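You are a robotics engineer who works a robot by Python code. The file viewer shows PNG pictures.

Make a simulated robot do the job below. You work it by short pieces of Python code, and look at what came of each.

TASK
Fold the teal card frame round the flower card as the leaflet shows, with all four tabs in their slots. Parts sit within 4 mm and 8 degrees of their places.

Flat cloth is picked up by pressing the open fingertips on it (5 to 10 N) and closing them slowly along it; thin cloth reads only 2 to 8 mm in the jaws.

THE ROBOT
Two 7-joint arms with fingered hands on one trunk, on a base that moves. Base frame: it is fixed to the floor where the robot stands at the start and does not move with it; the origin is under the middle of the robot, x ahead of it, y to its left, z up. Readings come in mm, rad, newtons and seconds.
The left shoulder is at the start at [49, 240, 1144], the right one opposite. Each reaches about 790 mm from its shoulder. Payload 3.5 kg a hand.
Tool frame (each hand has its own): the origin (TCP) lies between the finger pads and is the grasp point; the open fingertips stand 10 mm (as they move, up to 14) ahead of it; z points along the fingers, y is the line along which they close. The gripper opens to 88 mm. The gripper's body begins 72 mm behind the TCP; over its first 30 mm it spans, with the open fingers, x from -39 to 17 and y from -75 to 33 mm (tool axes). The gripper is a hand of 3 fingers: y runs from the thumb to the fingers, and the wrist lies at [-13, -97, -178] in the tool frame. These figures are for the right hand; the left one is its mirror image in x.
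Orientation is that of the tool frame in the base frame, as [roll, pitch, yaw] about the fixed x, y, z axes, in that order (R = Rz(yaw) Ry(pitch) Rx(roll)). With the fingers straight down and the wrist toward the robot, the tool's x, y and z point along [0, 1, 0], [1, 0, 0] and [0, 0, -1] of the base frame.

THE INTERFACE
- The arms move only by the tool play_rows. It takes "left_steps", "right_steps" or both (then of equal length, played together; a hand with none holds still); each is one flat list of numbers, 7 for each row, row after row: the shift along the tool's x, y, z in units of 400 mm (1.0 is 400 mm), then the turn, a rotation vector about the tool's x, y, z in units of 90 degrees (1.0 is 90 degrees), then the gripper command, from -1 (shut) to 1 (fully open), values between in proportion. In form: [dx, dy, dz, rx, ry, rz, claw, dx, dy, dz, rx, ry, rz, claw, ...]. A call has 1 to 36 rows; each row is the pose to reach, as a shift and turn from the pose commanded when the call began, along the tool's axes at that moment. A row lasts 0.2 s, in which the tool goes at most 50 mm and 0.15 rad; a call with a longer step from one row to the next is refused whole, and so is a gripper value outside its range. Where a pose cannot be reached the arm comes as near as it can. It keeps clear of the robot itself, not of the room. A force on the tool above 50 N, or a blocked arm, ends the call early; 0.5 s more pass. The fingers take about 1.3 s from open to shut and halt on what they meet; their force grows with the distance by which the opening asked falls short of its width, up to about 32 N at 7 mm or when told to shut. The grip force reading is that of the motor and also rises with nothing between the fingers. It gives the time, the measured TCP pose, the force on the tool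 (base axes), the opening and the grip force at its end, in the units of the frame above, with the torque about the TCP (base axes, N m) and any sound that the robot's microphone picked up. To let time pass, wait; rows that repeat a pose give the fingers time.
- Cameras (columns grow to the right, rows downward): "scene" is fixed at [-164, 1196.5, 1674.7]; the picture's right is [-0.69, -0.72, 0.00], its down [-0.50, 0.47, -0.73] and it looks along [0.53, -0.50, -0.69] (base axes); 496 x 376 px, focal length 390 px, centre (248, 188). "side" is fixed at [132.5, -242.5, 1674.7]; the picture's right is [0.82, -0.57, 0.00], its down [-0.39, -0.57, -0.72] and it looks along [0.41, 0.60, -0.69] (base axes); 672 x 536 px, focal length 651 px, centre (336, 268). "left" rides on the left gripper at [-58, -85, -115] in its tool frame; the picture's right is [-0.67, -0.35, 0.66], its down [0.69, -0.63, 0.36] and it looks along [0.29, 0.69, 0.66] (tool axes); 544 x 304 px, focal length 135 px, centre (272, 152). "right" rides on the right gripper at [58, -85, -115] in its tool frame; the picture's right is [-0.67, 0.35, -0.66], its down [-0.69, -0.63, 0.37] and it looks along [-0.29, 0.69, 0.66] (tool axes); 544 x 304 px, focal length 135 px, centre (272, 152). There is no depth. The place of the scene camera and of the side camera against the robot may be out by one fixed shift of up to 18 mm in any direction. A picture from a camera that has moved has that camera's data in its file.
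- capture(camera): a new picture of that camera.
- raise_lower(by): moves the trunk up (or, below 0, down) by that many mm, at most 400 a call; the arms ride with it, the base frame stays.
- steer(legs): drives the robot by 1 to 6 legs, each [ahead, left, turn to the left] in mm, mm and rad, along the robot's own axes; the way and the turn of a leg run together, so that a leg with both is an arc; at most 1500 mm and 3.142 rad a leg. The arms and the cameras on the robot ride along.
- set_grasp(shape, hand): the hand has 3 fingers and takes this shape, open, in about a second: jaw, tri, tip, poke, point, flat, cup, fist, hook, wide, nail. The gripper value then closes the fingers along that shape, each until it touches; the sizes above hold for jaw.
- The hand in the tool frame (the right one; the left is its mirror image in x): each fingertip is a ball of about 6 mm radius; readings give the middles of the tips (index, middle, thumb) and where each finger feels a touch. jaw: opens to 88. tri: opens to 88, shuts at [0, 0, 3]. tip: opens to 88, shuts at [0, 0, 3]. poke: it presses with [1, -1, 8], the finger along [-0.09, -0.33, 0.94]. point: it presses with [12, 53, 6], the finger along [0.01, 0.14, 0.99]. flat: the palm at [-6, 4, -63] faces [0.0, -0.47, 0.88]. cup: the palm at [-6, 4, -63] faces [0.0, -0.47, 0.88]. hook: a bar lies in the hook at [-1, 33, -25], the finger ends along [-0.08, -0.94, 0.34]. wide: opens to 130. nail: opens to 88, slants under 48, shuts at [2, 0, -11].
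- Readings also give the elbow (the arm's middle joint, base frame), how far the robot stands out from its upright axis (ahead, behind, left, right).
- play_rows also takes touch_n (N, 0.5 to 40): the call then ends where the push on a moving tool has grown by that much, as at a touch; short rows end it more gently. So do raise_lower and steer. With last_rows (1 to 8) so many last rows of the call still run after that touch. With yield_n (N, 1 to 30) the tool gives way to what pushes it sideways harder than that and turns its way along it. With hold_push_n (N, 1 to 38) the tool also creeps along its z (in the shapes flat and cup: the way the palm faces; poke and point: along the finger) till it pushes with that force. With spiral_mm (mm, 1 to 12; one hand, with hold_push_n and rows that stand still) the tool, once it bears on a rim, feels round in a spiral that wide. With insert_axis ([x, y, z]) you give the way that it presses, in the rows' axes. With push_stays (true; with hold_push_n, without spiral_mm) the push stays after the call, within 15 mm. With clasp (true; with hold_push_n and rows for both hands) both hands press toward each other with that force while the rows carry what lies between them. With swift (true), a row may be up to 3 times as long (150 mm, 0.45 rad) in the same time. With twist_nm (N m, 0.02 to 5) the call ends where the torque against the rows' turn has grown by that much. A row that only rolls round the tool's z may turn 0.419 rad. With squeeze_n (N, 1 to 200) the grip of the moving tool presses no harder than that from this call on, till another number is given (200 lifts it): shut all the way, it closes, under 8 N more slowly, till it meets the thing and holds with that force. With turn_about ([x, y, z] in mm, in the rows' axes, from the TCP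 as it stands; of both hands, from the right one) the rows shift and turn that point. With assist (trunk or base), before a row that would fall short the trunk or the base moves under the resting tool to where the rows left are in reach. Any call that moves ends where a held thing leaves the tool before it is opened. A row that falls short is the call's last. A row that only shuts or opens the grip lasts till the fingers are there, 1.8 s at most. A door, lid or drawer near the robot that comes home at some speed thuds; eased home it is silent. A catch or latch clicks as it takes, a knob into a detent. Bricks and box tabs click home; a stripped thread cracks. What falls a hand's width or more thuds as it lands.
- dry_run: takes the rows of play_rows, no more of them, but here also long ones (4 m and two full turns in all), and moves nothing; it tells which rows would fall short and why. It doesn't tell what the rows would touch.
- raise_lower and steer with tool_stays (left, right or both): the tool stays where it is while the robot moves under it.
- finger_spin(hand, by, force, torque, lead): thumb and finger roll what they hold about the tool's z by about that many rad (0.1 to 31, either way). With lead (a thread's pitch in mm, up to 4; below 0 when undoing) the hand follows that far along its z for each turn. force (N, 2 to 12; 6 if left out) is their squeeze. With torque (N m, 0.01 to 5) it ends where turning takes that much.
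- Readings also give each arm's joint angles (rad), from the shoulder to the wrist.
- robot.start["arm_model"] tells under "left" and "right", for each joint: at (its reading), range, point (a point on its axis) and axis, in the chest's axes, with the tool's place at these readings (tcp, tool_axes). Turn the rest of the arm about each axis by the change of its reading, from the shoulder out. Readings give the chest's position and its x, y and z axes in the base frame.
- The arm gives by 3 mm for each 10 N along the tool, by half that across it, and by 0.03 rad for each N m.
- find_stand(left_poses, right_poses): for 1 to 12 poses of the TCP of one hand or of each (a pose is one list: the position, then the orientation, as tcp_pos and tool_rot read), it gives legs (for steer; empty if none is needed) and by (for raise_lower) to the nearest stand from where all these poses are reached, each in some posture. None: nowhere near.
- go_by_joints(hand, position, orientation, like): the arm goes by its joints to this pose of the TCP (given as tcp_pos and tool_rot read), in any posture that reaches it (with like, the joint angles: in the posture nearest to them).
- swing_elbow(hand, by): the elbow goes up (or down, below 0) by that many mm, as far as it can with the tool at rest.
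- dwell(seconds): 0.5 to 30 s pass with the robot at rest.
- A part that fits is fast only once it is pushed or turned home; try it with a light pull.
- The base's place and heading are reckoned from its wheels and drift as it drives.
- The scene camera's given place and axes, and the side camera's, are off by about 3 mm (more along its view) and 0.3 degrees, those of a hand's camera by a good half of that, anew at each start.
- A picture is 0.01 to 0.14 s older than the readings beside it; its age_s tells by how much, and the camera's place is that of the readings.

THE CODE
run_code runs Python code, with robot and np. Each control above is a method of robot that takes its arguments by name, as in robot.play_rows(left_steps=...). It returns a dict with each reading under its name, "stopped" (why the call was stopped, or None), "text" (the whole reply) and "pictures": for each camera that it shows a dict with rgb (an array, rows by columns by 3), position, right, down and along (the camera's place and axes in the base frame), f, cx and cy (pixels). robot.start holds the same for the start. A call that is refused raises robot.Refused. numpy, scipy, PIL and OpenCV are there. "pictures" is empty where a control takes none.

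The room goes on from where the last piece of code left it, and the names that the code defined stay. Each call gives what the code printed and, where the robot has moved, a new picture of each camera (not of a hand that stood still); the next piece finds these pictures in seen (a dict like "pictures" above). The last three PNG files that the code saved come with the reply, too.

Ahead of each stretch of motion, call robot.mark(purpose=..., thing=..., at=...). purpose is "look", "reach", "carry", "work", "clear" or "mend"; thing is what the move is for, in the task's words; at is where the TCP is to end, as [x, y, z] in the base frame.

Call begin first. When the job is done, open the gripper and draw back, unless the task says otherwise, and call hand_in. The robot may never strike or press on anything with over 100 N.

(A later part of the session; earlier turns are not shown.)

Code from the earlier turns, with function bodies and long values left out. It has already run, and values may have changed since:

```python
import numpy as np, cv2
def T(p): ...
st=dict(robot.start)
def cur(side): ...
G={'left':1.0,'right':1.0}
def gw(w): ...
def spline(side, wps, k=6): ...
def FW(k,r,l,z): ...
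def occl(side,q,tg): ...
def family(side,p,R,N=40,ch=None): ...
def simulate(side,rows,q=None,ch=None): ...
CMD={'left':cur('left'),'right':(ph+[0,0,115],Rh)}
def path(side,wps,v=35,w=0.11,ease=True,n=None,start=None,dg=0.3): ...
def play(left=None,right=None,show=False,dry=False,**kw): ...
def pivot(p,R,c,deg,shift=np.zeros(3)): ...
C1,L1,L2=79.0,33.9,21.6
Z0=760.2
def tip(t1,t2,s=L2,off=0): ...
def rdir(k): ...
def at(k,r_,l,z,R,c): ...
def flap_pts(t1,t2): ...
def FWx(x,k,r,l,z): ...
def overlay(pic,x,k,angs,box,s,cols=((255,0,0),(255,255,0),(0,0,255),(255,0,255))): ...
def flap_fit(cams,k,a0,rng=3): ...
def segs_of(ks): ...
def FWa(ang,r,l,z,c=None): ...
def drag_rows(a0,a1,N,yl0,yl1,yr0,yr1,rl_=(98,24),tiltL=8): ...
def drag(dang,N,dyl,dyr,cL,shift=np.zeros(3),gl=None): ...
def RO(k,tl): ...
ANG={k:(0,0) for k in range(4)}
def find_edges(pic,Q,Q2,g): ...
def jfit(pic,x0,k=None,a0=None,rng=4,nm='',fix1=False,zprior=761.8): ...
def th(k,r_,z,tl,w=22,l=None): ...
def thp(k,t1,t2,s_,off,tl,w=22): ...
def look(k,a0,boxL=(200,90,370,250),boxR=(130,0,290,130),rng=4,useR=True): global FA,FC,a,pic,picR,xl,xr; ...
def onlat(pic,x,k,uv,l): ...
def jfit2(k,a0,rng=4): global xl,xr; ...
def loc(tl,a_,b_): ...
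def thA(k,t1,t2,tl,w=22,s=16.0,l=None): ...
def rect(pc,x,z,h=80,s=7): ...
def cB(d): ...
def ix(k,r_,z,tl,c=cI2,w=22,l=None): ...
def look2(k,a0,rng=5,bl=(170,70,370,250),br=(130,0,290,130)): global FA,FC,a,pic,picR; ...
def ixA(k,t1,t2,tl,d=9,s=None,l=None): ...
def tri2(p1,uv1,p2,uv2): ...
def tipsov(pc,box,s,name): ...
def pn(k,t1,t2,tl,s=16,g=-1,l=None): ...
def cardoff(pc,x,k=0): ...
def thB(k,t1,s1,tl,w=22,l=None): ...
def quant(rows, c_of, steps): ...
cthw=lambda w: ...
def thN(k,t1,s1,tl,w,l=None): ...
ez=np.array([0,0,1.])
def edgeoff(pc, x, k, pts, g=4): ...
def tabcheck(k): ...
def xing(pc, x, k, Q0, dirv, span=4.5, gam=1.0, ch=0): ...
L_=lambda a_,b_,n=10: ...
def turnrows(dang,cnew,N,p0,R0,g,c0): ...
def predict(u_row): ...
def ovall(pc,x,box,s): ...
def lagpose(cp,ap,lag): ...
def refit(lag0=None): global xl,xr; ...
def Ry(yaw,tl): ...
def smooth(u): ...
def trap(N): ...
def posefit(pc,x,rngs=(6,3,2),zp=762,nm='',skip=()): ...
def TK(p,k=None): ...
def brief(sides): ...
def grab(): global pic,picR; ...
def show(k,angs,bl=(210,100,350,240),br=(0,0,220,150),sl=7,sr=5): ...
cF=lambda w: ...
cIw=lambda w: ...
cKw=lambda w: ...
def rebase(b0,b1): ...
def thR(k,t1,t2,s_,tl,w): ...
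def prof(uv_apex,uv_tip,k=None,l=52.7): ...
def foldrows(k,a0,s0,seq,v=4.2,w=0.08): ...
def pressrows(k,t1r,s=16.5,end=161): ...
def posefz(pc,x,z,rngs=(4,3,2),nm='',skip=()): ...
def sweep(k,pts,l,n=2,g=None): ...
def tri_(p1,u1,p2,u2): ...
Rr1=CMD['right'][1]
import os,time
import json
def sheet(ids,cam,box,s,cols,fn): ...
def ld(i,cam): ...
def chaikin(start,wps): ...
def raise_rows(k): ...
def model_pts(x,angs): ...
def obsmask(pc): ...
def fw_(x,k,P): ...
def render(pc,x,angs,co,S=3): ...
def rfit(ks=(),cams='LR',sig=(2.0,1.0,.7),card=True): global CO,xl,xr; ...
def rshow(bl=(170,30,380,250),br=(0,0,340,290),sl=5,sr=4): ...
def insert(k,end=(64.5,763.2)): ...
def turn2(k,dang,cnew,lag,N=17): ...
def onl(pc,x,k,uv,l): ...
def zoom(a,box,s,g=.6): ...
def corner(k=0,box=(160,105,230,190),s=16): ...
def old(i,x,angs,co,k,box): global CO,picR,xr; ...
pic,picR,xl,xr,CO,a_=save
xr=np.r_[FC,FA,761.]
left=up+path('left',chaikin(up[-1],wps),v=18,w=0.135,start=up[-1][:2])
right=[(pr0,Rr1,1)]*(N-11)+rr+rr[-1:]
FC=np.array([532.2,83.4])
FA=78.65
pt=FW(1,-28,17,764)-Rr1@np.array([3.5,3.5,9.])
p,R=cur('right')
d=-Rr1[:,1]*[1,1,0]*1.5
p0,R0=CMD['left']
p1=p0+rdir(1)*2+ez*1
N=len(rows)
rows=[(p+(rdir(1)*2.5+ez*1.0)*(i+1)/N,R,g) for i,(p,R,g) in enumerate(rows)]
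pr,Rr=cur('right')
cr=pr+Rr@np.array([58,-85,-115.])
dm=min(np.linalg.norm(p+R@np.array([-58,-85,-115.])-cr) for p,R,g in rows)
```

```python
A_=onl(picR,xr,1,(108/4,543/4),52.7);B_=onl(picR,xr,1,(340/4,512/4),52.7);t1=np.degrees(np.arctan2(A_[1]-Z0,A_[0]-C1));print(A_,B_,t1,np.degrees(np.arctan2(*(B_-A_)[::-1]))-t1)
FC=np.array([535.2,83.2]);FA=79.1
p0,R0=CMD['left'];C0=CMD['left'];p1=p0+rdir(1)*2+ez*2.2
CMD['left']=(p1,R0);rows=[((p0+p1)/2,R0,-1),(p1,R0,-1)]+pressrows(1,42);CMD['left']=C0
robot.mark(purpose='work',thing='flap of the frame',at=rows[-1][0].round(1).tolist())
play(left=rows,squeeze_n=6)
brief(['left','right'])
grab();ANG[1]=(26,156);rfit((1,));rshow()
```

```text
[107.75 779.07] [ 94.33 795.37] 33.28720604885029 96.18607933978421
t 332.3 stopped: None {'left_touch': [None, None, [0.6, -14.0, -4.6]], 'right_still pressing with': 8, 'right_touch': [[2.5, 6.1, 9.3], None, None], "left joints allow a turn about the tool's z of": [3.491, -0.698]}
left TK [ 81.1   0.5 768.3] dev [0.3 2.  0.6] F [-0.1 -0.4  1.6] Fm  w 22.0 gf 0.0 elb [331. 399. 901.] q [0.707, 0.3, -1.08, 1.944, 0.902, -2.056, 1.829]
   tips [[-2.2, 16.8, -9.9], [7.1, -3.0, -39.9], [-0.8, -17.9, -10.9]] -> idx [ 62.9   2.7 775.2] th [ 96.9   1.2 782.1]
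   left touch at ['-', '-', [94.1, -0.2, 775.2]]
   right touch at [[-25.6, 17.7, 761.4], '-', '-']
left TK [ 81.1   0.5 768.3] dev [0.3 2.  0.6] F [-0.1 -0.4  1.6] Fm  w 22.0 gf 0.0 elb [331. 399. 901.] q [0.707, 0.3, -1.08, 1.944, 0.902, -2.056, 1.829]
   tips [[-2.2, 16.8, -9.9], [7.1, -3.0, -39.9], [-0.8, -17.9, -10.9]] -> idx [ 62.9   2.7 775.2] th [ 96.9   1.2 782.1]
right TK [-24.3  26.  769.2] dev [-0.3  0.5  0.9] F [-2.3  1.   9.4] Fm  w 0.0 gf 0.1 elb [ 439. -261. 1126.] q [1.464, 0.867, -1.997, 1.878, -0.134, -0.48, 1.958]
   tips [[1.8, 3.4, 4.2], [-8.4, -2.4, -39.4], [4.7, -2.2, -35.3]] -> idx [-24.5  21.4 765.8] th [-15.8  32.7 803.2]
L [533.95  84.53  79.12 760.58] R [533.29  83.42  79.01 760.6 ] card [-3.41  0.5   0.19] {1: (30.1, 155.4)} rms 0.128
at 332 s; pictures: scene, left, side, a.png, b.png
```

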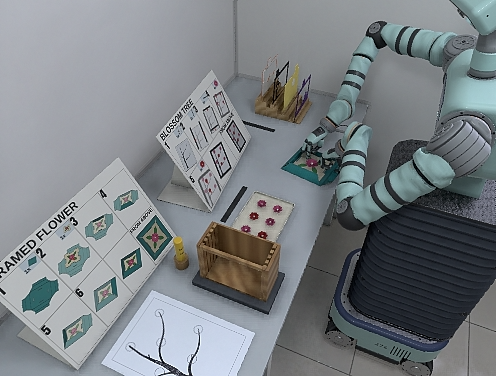

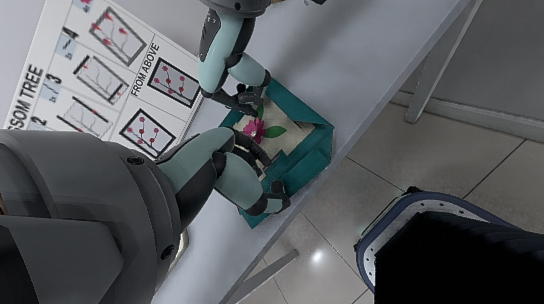

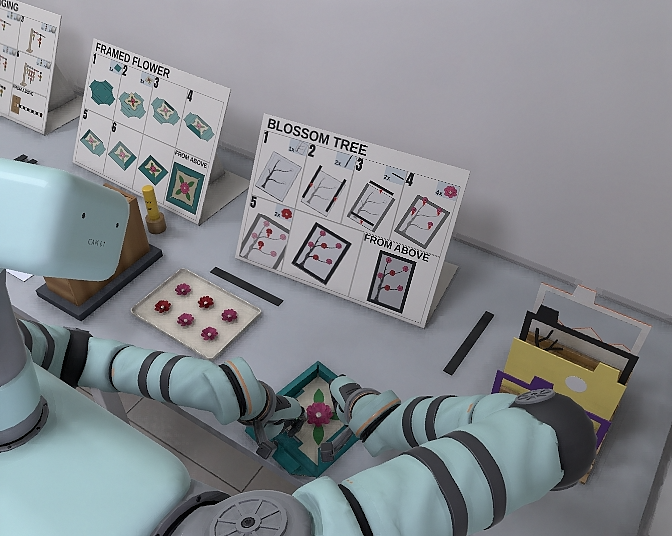

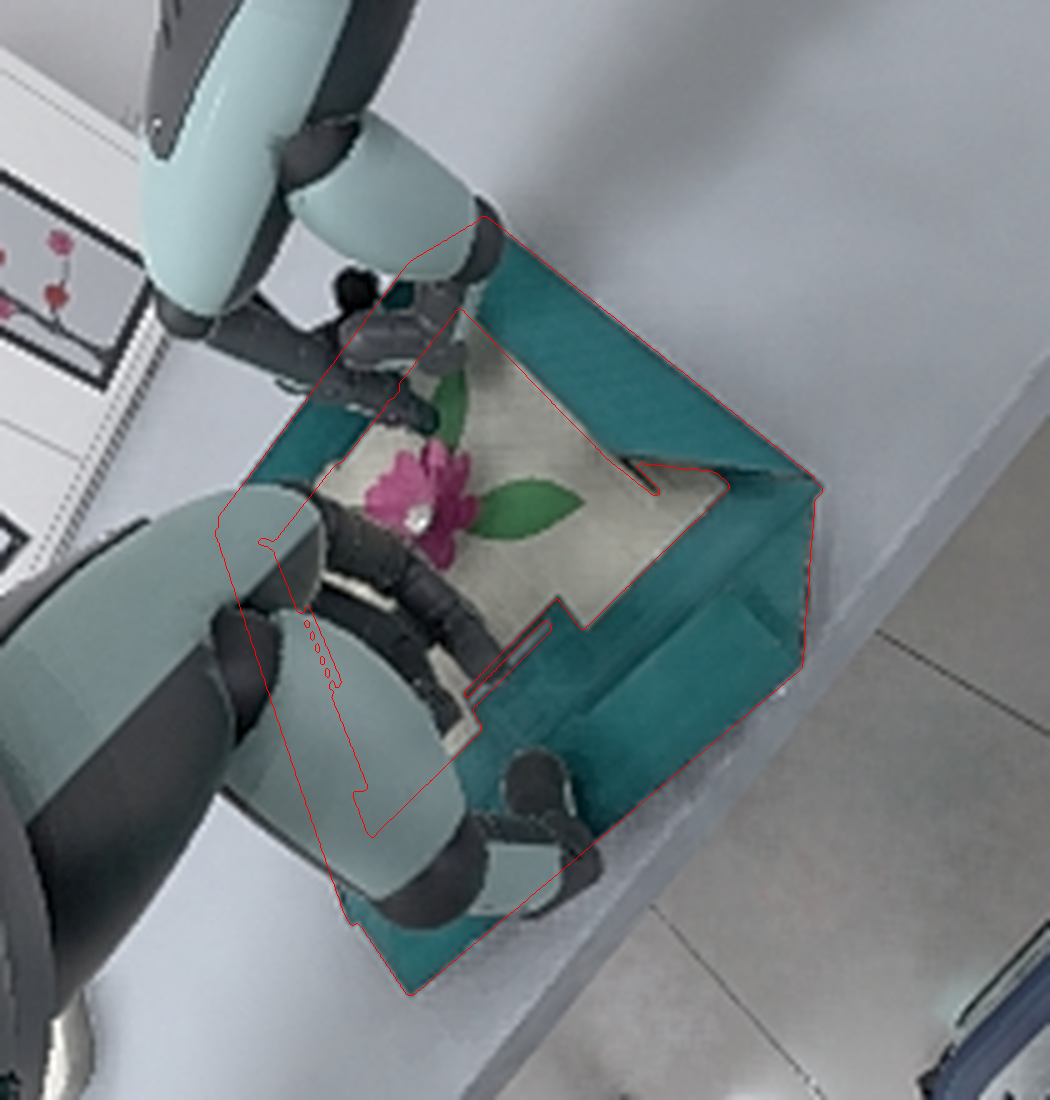

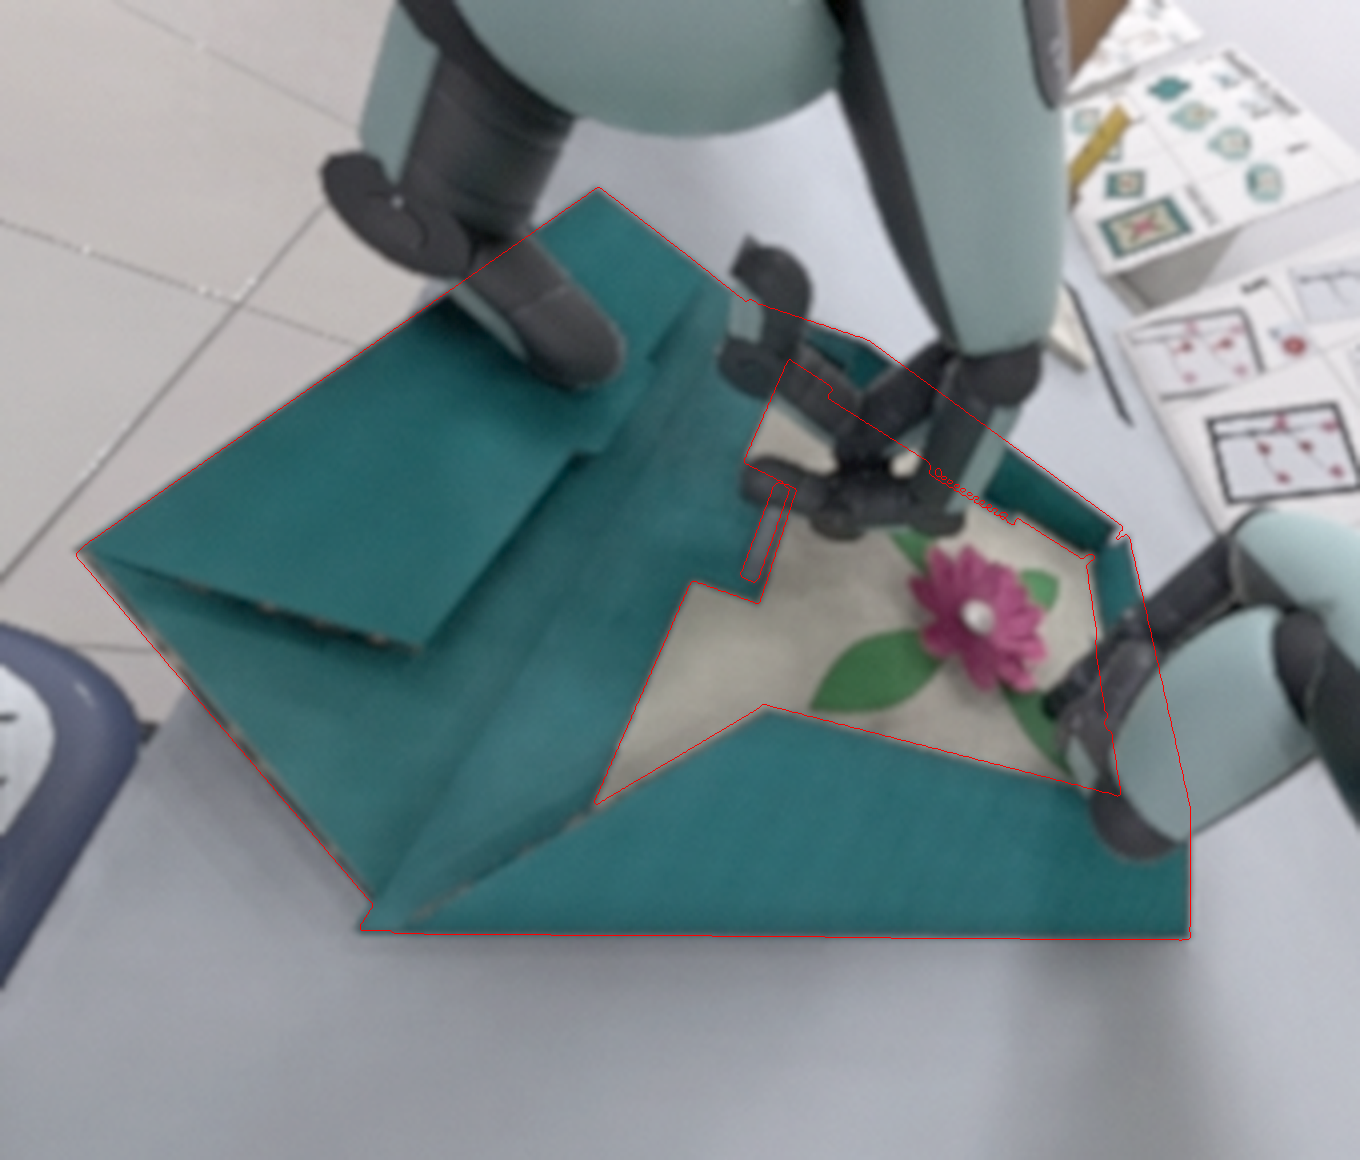

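```python
FC=np.array([533.7,84.1]);FA=79.1
p,R=cur('right');CMD['right']=(p.copy(),Rr1)
d=rdir(0)*5.0-rdir(1)*0.3
robot.mark(purpose='mend',thing='flower card',at=(p+d).round(1).tolist())
play(right=[(p+d*u,Rr1,1) for u in (0,.2,.5,.8,1,1)],hold_push_n=4,push_stays=True)
brief(['left','right'])
grab();rfit((1,));rshow()
```

```text
t 334.0 stopped: None {'left_touch': [None, None, [-0.5, -13.5, -4.9]], 'right_still pressing with': 4, 'right_touch': [[3.1, 5.3, 9.0], None, None], "right joints allow a turn about the tool's z of": [1.222, -4.014]}
right TK [-26.3  23.8 770. ] dev [-0.1  2.2  0.8] F [0.  0.1 4.1] Fm  w 0.0 gf 0.1 elb [ 443. -253. 1128.] q [1.473, 0.853, -2.0, 1.873, -0.115, -0.485, 1.955]
   tips [[0.8, 2.2, 3.7], [-8.4, -2.4, -39.4], [4.7, -2.2, -35.3]] -> idx [-26.9  20.8 766.8] th [-17.9  30.4 804. ]
   left touch at ['-', '-', [90.9, 0.1, 775.9]]
   right touch at [[-26.7, 16.1, 762.3], '-', '-']
left TK [ 78.4  -0.4 768.8] dev [-0.8  0.5  1.1] F [ 0.6 -0.5  0.9] Fm  w 22.0 gf 0.1 elb [331. 399. 901.] q [0.707, 0.302, -1.079, 1.944, 0.902, -2.054, 1.827]
   tips [[-2.2, 16.8, -9.9], [7.1, -3.0, -39.9], [-2.3, -17.6, -12.1]] -> idx [ 60.2   1.9 775.7] th [ 93.7   1.9 783.7]
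right TK [-26.3  23.8 770. ] dev [-0.1  2.2  0.8] F [0.  0.1 4.1] Fm  w 0.0 gf 0.1 elb [ 443. -253. 1128.] q [1.473, 0.853, -2.0, 1.873, -0.115, -0.485, 1.955]
   tips [[0.8, 2.2, 3.7], [-8.4, -2.4, -39.4], [4.7, -2.2, -35.3]] -> idx [-26.9  20.8 766.8] th [-17.9  30.4 804. ]
L [533.84  83.75  79.39 761.58] R [534.45  83.74  79.53 760.67] card [-2.35  0.73 -0.07] {1: (29.6, 153.2)} rms 0.126
at 334 s; pictures: scene, right, side, a.png, b.png
```

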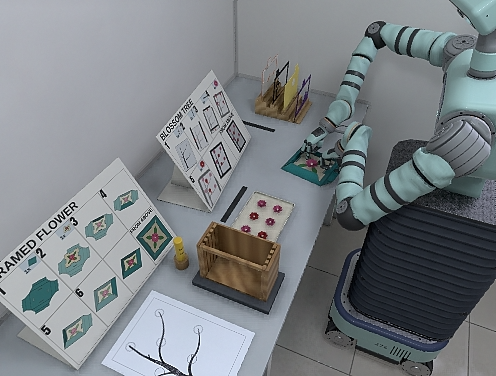

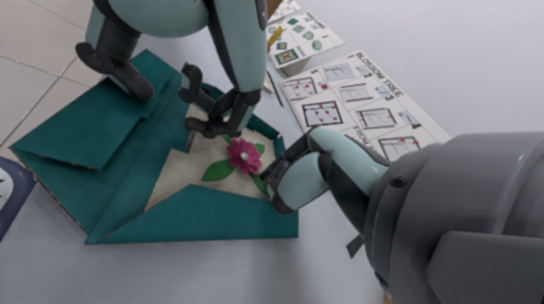

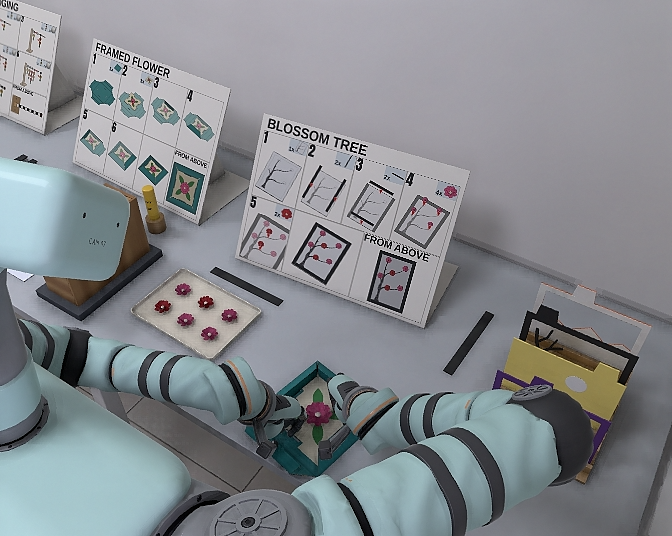

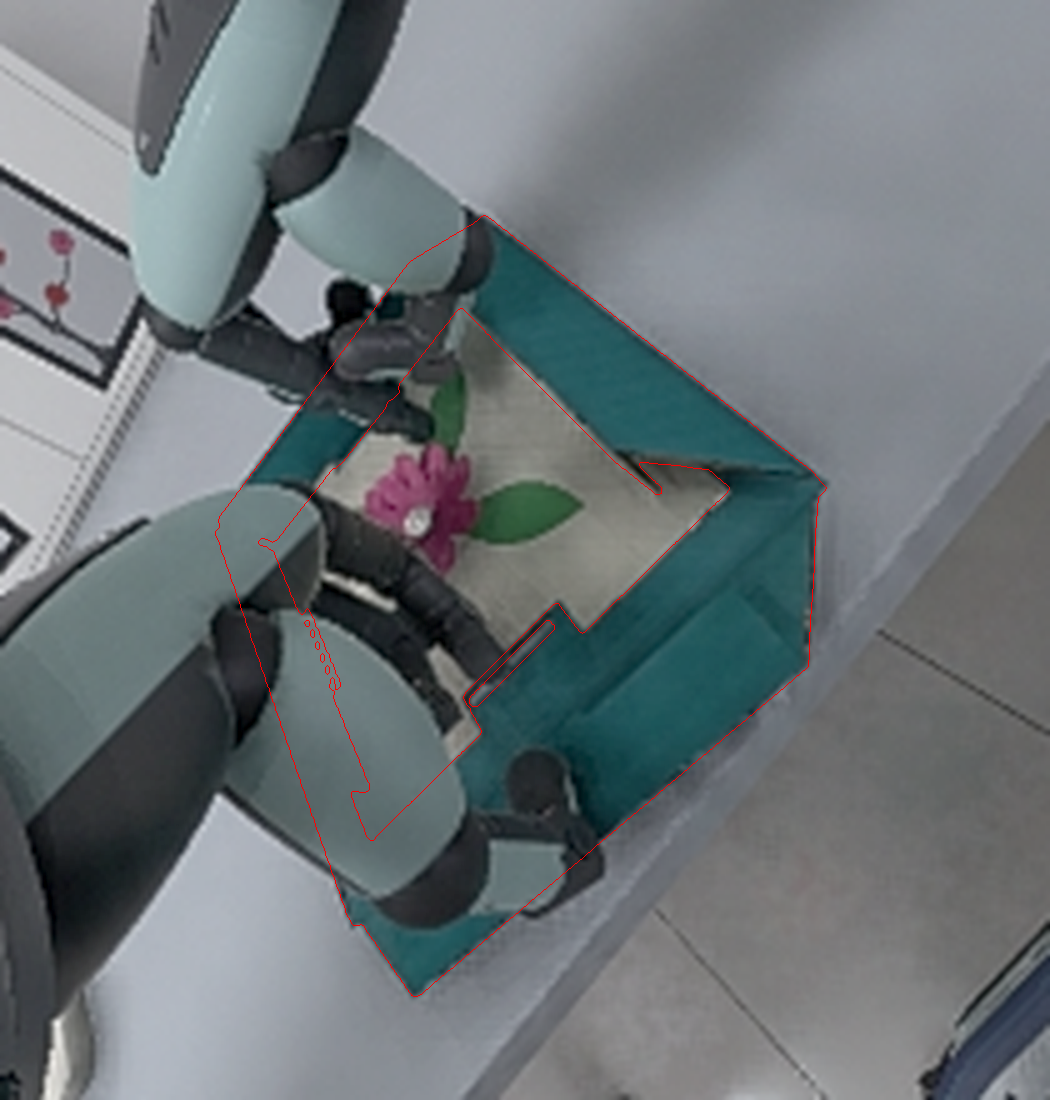

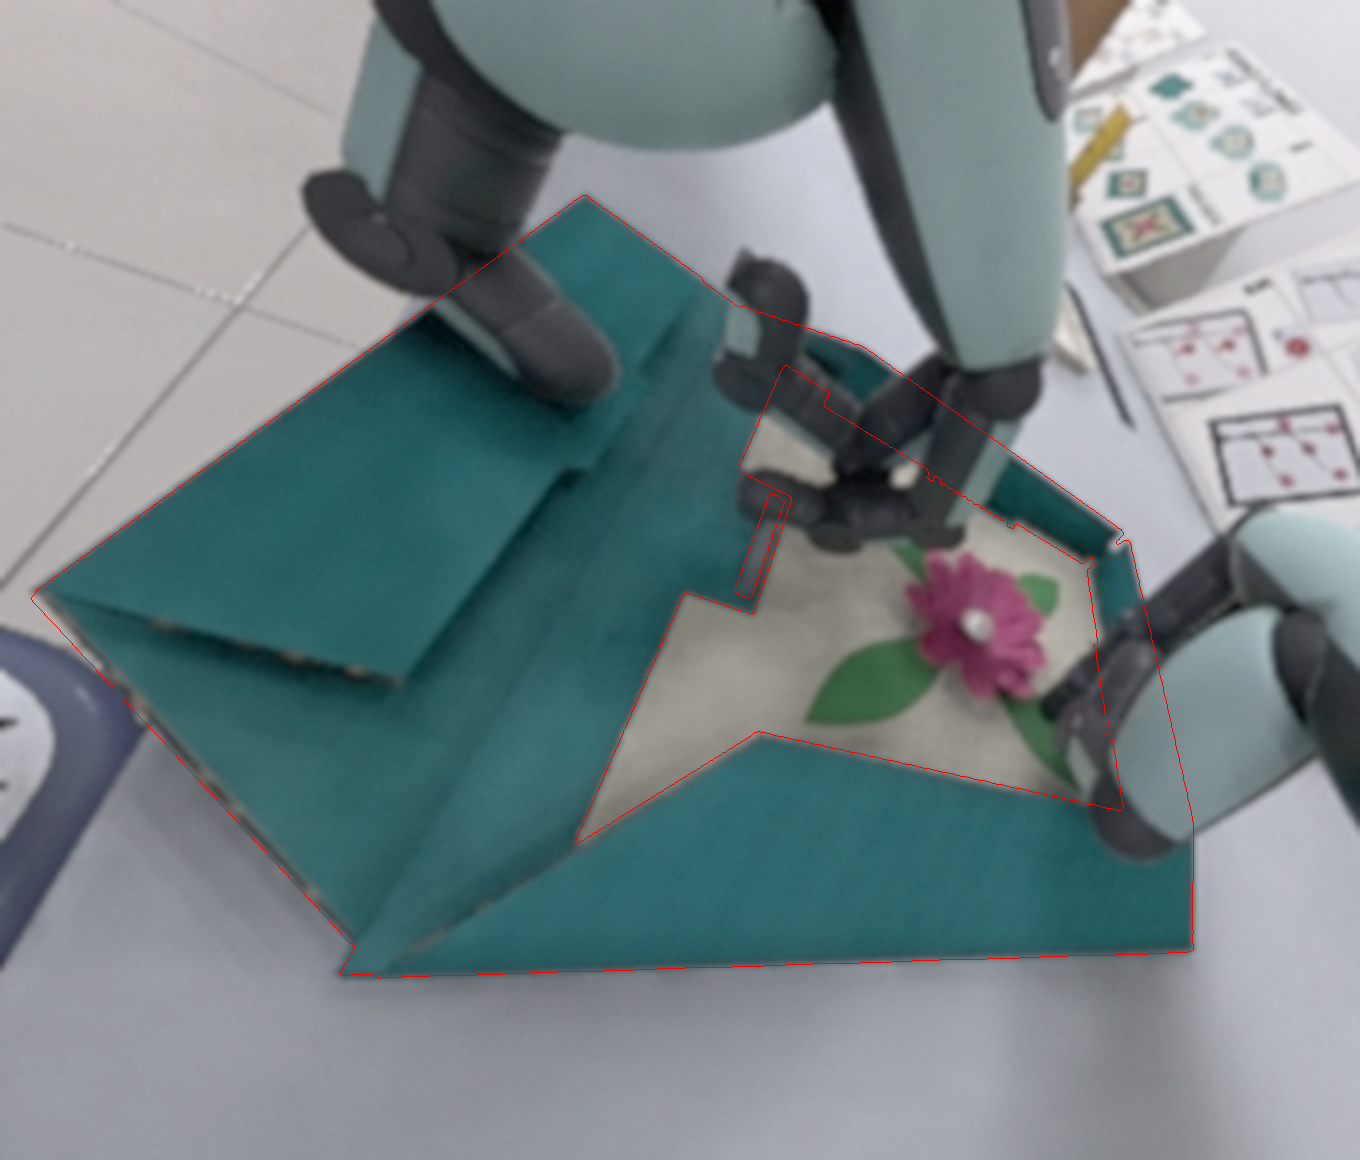

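```python
p,R=cur('right');CMD['right']=(p.copy(),Rr1)
d=rdir(0)*2.2-rdir(1)*0.4
robot.mark(purpose='mend',thing='flower card',at=(p+d).round(1).tolist())
play(right=[(p+d*u,Rr1,1) for u in (.4,.8,1,1)],hold_push_n=6.5,push_stays=True)
brief(['left','right'])
grab();rfit((1,));rshow()
```

```text
t 335.4 stopped: None {'left_touch': [None, None, [1.7, -12.8, -4.8]], 'right_still pressing with': 6.5, 'right_touch': [[3.0, 5.4, 7.9], None, None], "right joints allow a turn about the tool's z of": [1.047, -4.014]}
right TK [-26.8  19.8 769.7] dev [ 0.2 -1.3  2.2] F [0.7 0.8 7.4] Fm  w 0.0 gf 0.0 elb [ 440. -253. 1126.] q [1.471, 0.846, -1.997, 1.864, -0.112, -0.483, 1.955]
   tips [[1.3, 2.5, 2.7], [-8.4, -2.4, -39.4], [4.7, -2.2, -35.3]] -> idx [-26.9  16.5 767.6] th [-18.3  26.4 803.7]
   left touch at ['-', '-', [90.4, -2.1, 775.7]]
   right touch at [[-27.1, 12.3, 763.1], '-', '-']
left TK [ 78.6  -0.4 768.8] dev [-0.6  0.5  1.1] F [0.6 0.4 0.2] Fm  w 22.4 gf 0.1 elb [331. 399. 901.] q [0.707, 0.302, -1.079, 1.944, 0.901, -2.053, 1.827]
   tips [[-2.2, 16.8, -9.9], [7.1, -3.0, -39.9], [-2.3, -18.3, -10.6]] -> idx [ 60.4   1.8 775.7] th [ 94.9   1.9 782.3]
right TK [-26.8  19.8 769.7] dev [ 0.2 -1.3  2.2] F [0.7 0.8 7.4] Fm  w 0.0 gf 0.0 elb [ 440. -253. 1126.] q [1.471, 0.846, -1.997, 1.864, -0.112, -0.483, 1.955]
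   tips [[1.3, 2.5, 2.7], [-8.4, -2.4, -39.4], [4.7, -2.2, -35.3]] -> idx [-26.9  16.5 767.6] th [-18.3  26.4 803.7]
L [534.08  83.87  79.49 761.67] R [535.59  82.81  79.45 760.71] card [ 0.54 -0.28 -0.57] {1: (27.9, 151.9)} rms 0.102
at 336 s; pictures: scene, side, a.png, b.png
```

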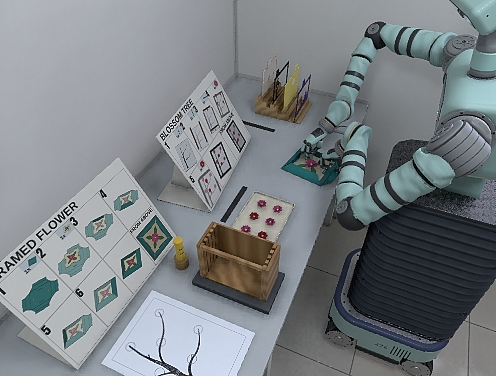

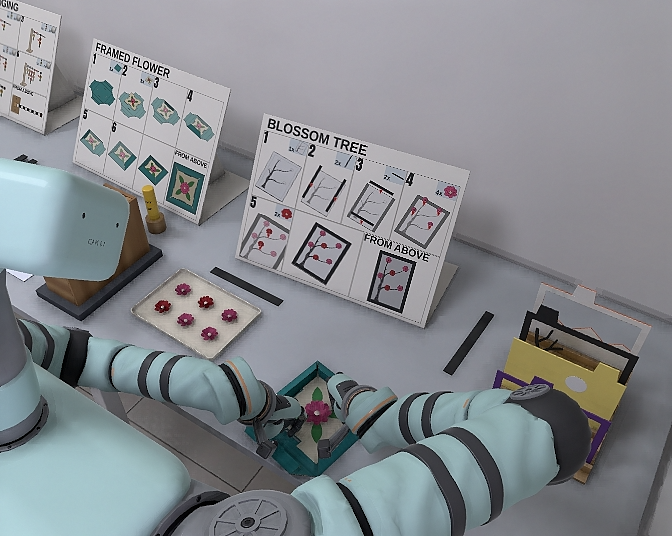

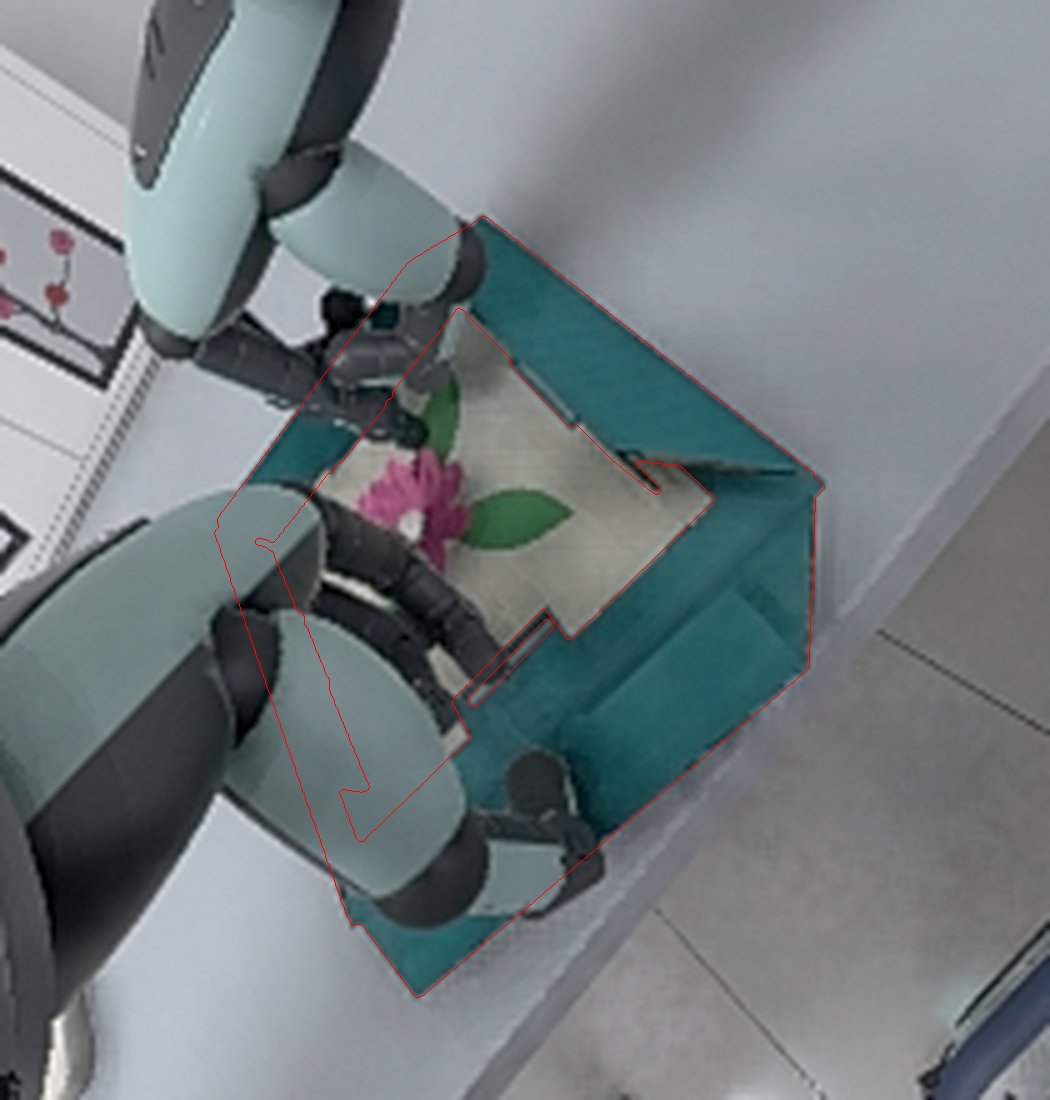

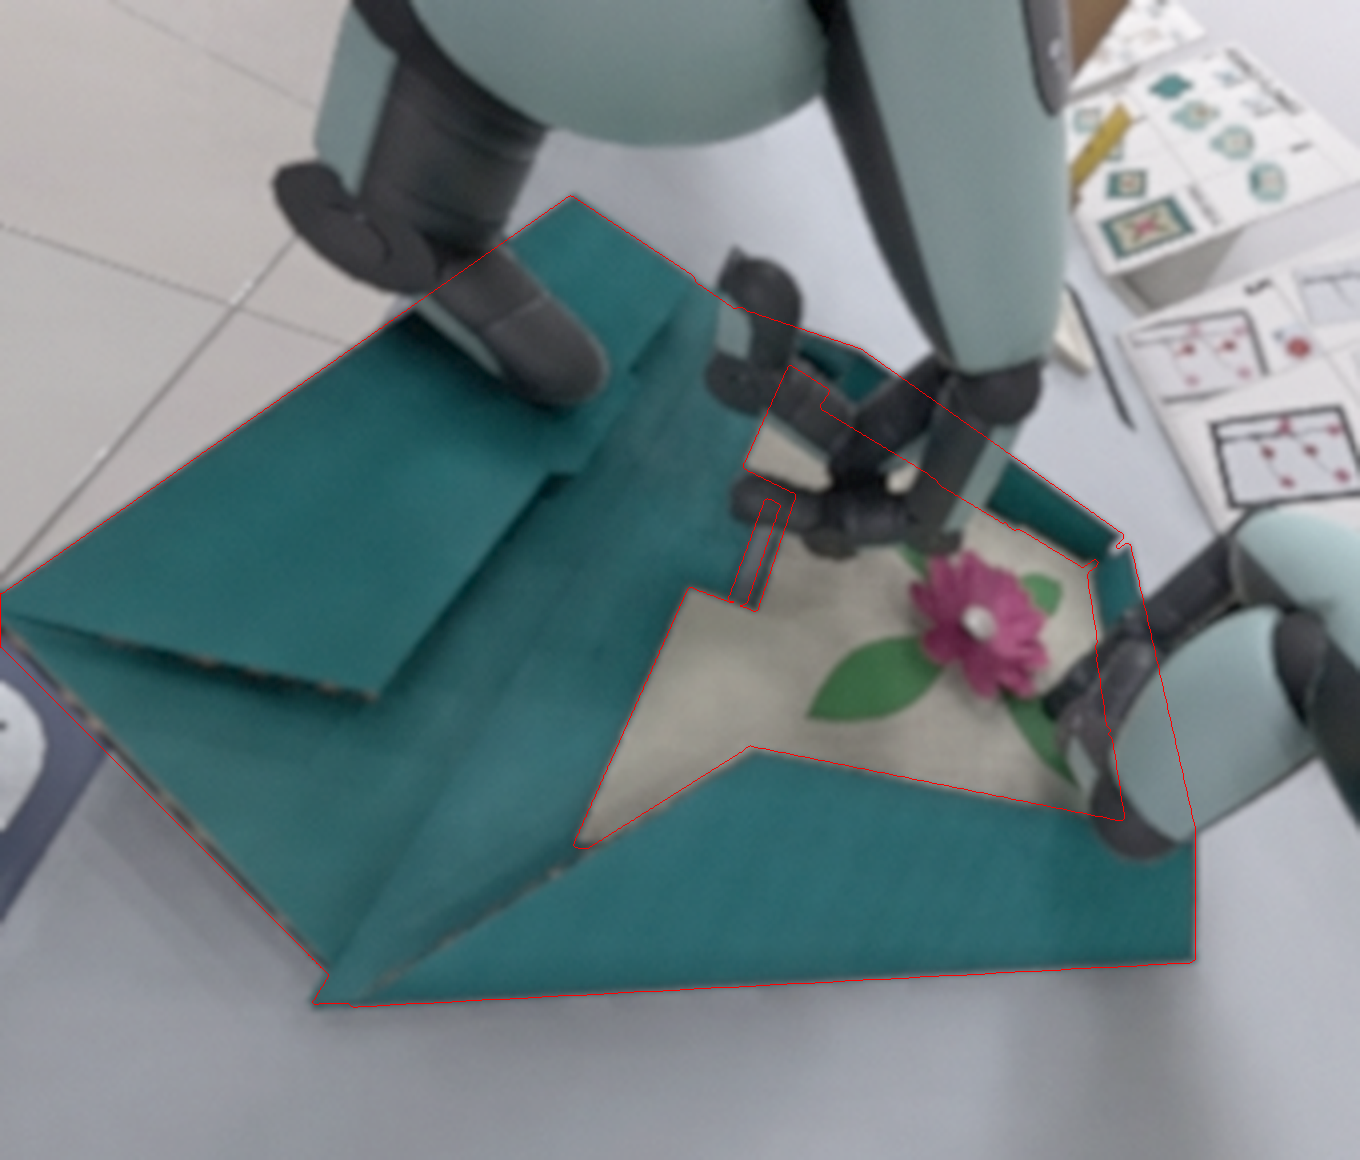

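```python
FC=np.array([534.0,83.8]);FA=79.5;LAT=-26
wps=[th(1,98,795,10,22,l=-1),th(1,100,803.5,9,22,l=-7),th(1,114,799,6,30,l=-19),th(1,119,783,2,30,l=-26),th(1,117.5,776,1.5,30)]
r1=path('left',spline('left',wps),v=7.5,w=0.06,ease=False)
r1=quant(r1,cthw,[22,30]);G0=G['left'];G['left']=gw(30)
seq=[(35,31.4,-1,30),(45,30.5,-3,30),(58,29.3,-3,26),(72,28,-1,26),(86,27,2,22),(100,26,5,22),(112,25.5,7,22),(122,25.5,8,22)]
r2=quant(path('left',[th(1,113,772.2,0.5,30)]+[thB(1,*s_)[0] for s_ in seq],v=4.6,w=0.06,start=r1[-1][:2]),cthw,[30,26,22]);G['left']=G0
rows=r1+r2;print(len(rows))
robot.mark(purpose='work',thing='flap of the frame',at=rows[-1][0].round(1).tolist())
play(left=rows)
brief(['left','right'])
grab();ANG[1]=(121,119);rfit((1,));rshow()
```

```text
22
t 340.3 stopped: None {'left_touch': [None, None, [1.1, -14.3, -5.4]], 'right_still pressing with': 6.5, 'right_touch': [[2.8, 5.0, 7.7], None, None], "left joints allow a turn about the tool's z of": [3.84, -0.873]}
left TK [ 58.7 -26.6 772.5] dev [1.8 0.9 0.4] F [1.1 0.1 0.3] Fm  w 21.3 gf 0.1 elb [343. 420. 920.] q [0.744, 0.387, -1.063, 1.951, 0.895, -1.96, 1.782]
   tips [[-2.2, 16.8, -9.9], [7.1, -3.0, -39.9], [-2.3, -18.3, -10.6]] -> idx [ 40.7 -24.4 780. ] th [ 75.4 -24.4 785.5]
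   left touch at ['-', '-', [72.1, -27.8, 779.8]]
   right touch at [[-27.1, 12.4, 763.1], '-', '-']
left TK [ 58.7 -26.6 772.5] dev [1.8 0.9 0.4] F [1.1 0.1 0.3] Fm  w 21.3 gf 0.1 elb [343. 420. 920.] q [0.744, 0.387, -1.063, 1.951, 0.895, -1.96, 1.782]
   tips [[-2.2, 16.8, -9.9], [7.1, -3.0, -39.9], [-2.3, -18.3, -10.6]] -> idx [ 40.7 -24.4 780. ] th [ 75.4 -24.4 785.5]
right TK [-26.7  19.4 769.6] dev [-0.2 -1.6  2.1] F [-0.8  0.7  7. ] Fm  w 0.0 gf 0.0 elb [ 440. -253. 1126.] q [1.473, 0.846, -1.997, 1.864, -0.112, -0.483, 1.955]
   tips [[1.3, 2.5, 2.7], [-8.4, -2.4, -39.4], [4.7, -2.2, -35.3]] -> idx [-26.9  16.2 767.5] th [-18.1  26.  803.6]
L [534.55  85.34  79.14 763.69] R [536.25  82.89  79.24 760.37] card [ 0.55  3.37 -1.76] {1: (116.9, 122.9)} rms 0.2
at 340 s; pictures: scene, left, side, a.png, b.png
```

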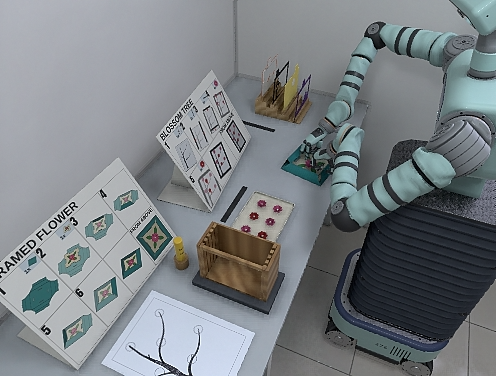

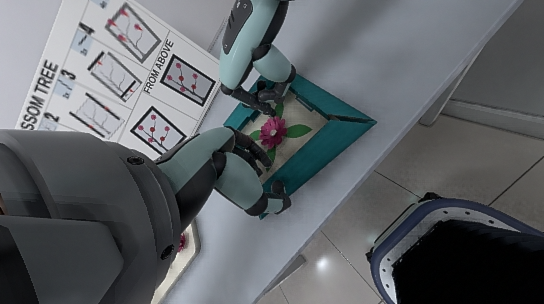

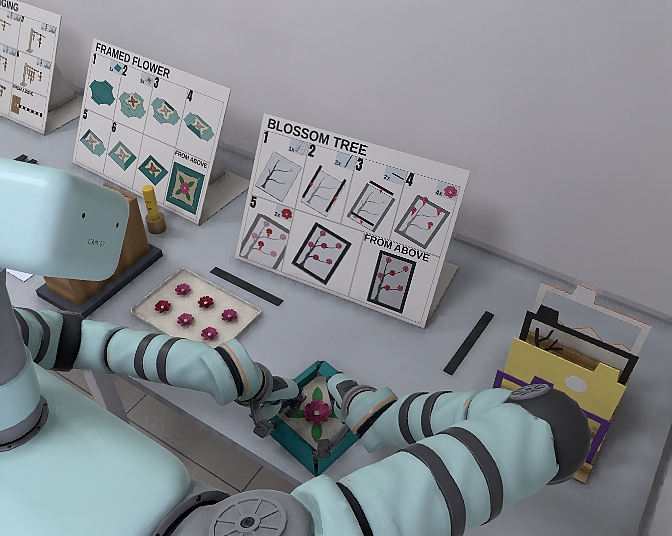

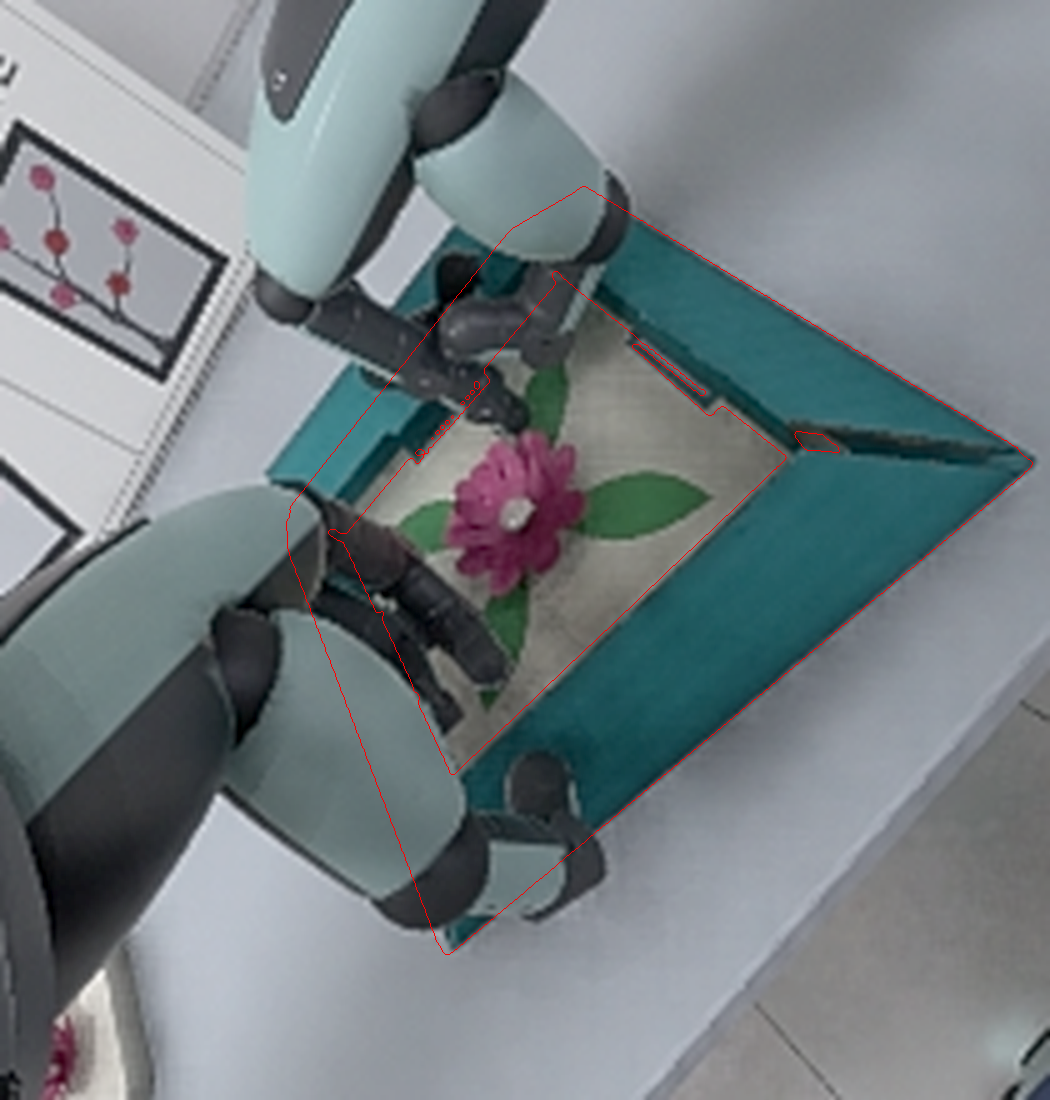

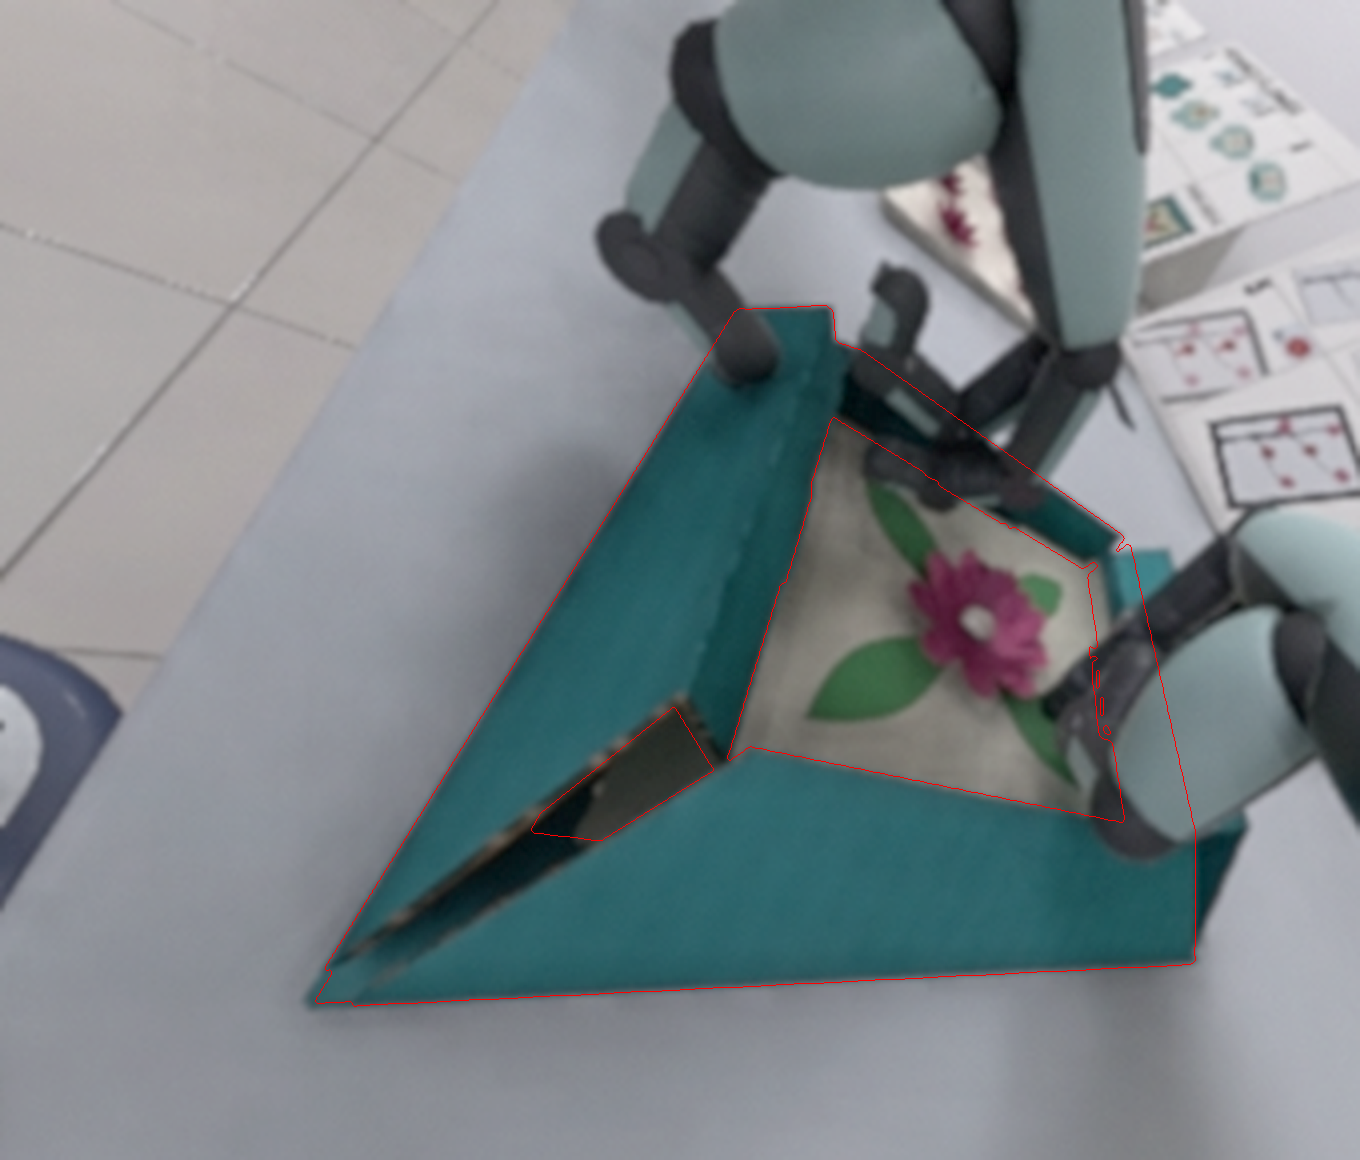

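```python
fs=os.listdir('pics');ids=sorted({f[:3] for f in fs if f.endswith('right.png')})
for i in [j for j in ids if int(j)>=485]:
    d=json.load(open('pics/%s_right.json'%i));print(i,T(np.array(d['position'])).round(0),'S' if os.path.exists('pics/%s_side.png'%i) else '',end=' | ')
```

```text
485 [452. -16. 864.]  | 486 [452. -16. 864.] S | 489 [454. -18. 864.]  | 490 [454. -18. 864.] S | 494 [456. -27. 894.]  | 495 [456. -27. 894.] S | 498 [456. -27. 894.]  | 499 [456. -27. 894.] S | 502 [456. -27. 894.]  | 503 [456. -27. 894.] S | 505 [456. -27. 894.] S | 508 [457.   5. 865.]  | 509 [457.   5. 865.] S | 513 [456.   5. 865.]  | 514 [456.   5. 865.] S | 517 [458.   6. 865.] S | 520 [458.   4. 864.]  | 521 [458.   4. 864.] S | 524 [458.   5. 864.]  | 525 [458.   5. 864.] S | 528 [461.   6. 863.]  | 529 [461.   6. 863.] S | 532 [465.   6. 864.]  | 533 [465.   6. 864.] S | 537 [464.   6. 863.]  | 538 [464.   6. 863.] S | 541 [464.   6. 863.]  | 542 [464.   6. 863.] S | 545 [464.   6. 863.]  | 546 [464.   6. 863.] S | 549 [462.   5. 864.]  | 550 [462.   5. 864.] S | 553 [457. -24. 902.]  | 554 [457. -24. 902.] S | 557 [456. -14. 869.]  | 558 [456. -14. 869.] S | 563 [445. -14. 864.]  | 564 [445. -14. 864.] S | 567 [445. -13. 865.]  | 568 [445. -13. 865.] S | 573 [445. -15. 864.]  | 574 [445. -15. 864.] S | 578 [445. -16. 864.]  | 579 [445. -16. 864.] S | 582 [445. -16. 865.]  | 583 [445. -16. 865.] S | 584 [445. -16. 865.]  | 585 [445. -16. 865.]  | 586 [445. -16. 865.]  | 587 [445. -16. 865.]  | 593 [446. -16. 865.]  | 594 [446. -16. 865.] S | 597 [444. -15. 864.]  | 598 [444. -15. 864.] S | 601 [443. -15. 864.]  | 602 [443. -15. 864.] S | 605 [451. -24. 894.]  | 606 [451. -24. 894.] S | 609 [451. -24. 894.] S | 612 [445.   1. 870.]  | 613 [445.   1. 870.] S | 618 [442.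   2. 864.]  | 619 [442.   2. 864.] S | 623 [443.   1. 863.]  | 624 [443.   1. 863.] S | 627 [442.   2. 864.]  | 628 [442.   2. 864.] S | 631 [445.   6. 865.]  | 632 [445.   6. 865.] S | 635 [447.   8. 864.]  | 636 [447.   8. 864.] S | 639 [447.   8. 864.]  | 640 [447.   8. 864.] S |
at 340 s; pictures: none, as the robot has not moved
```

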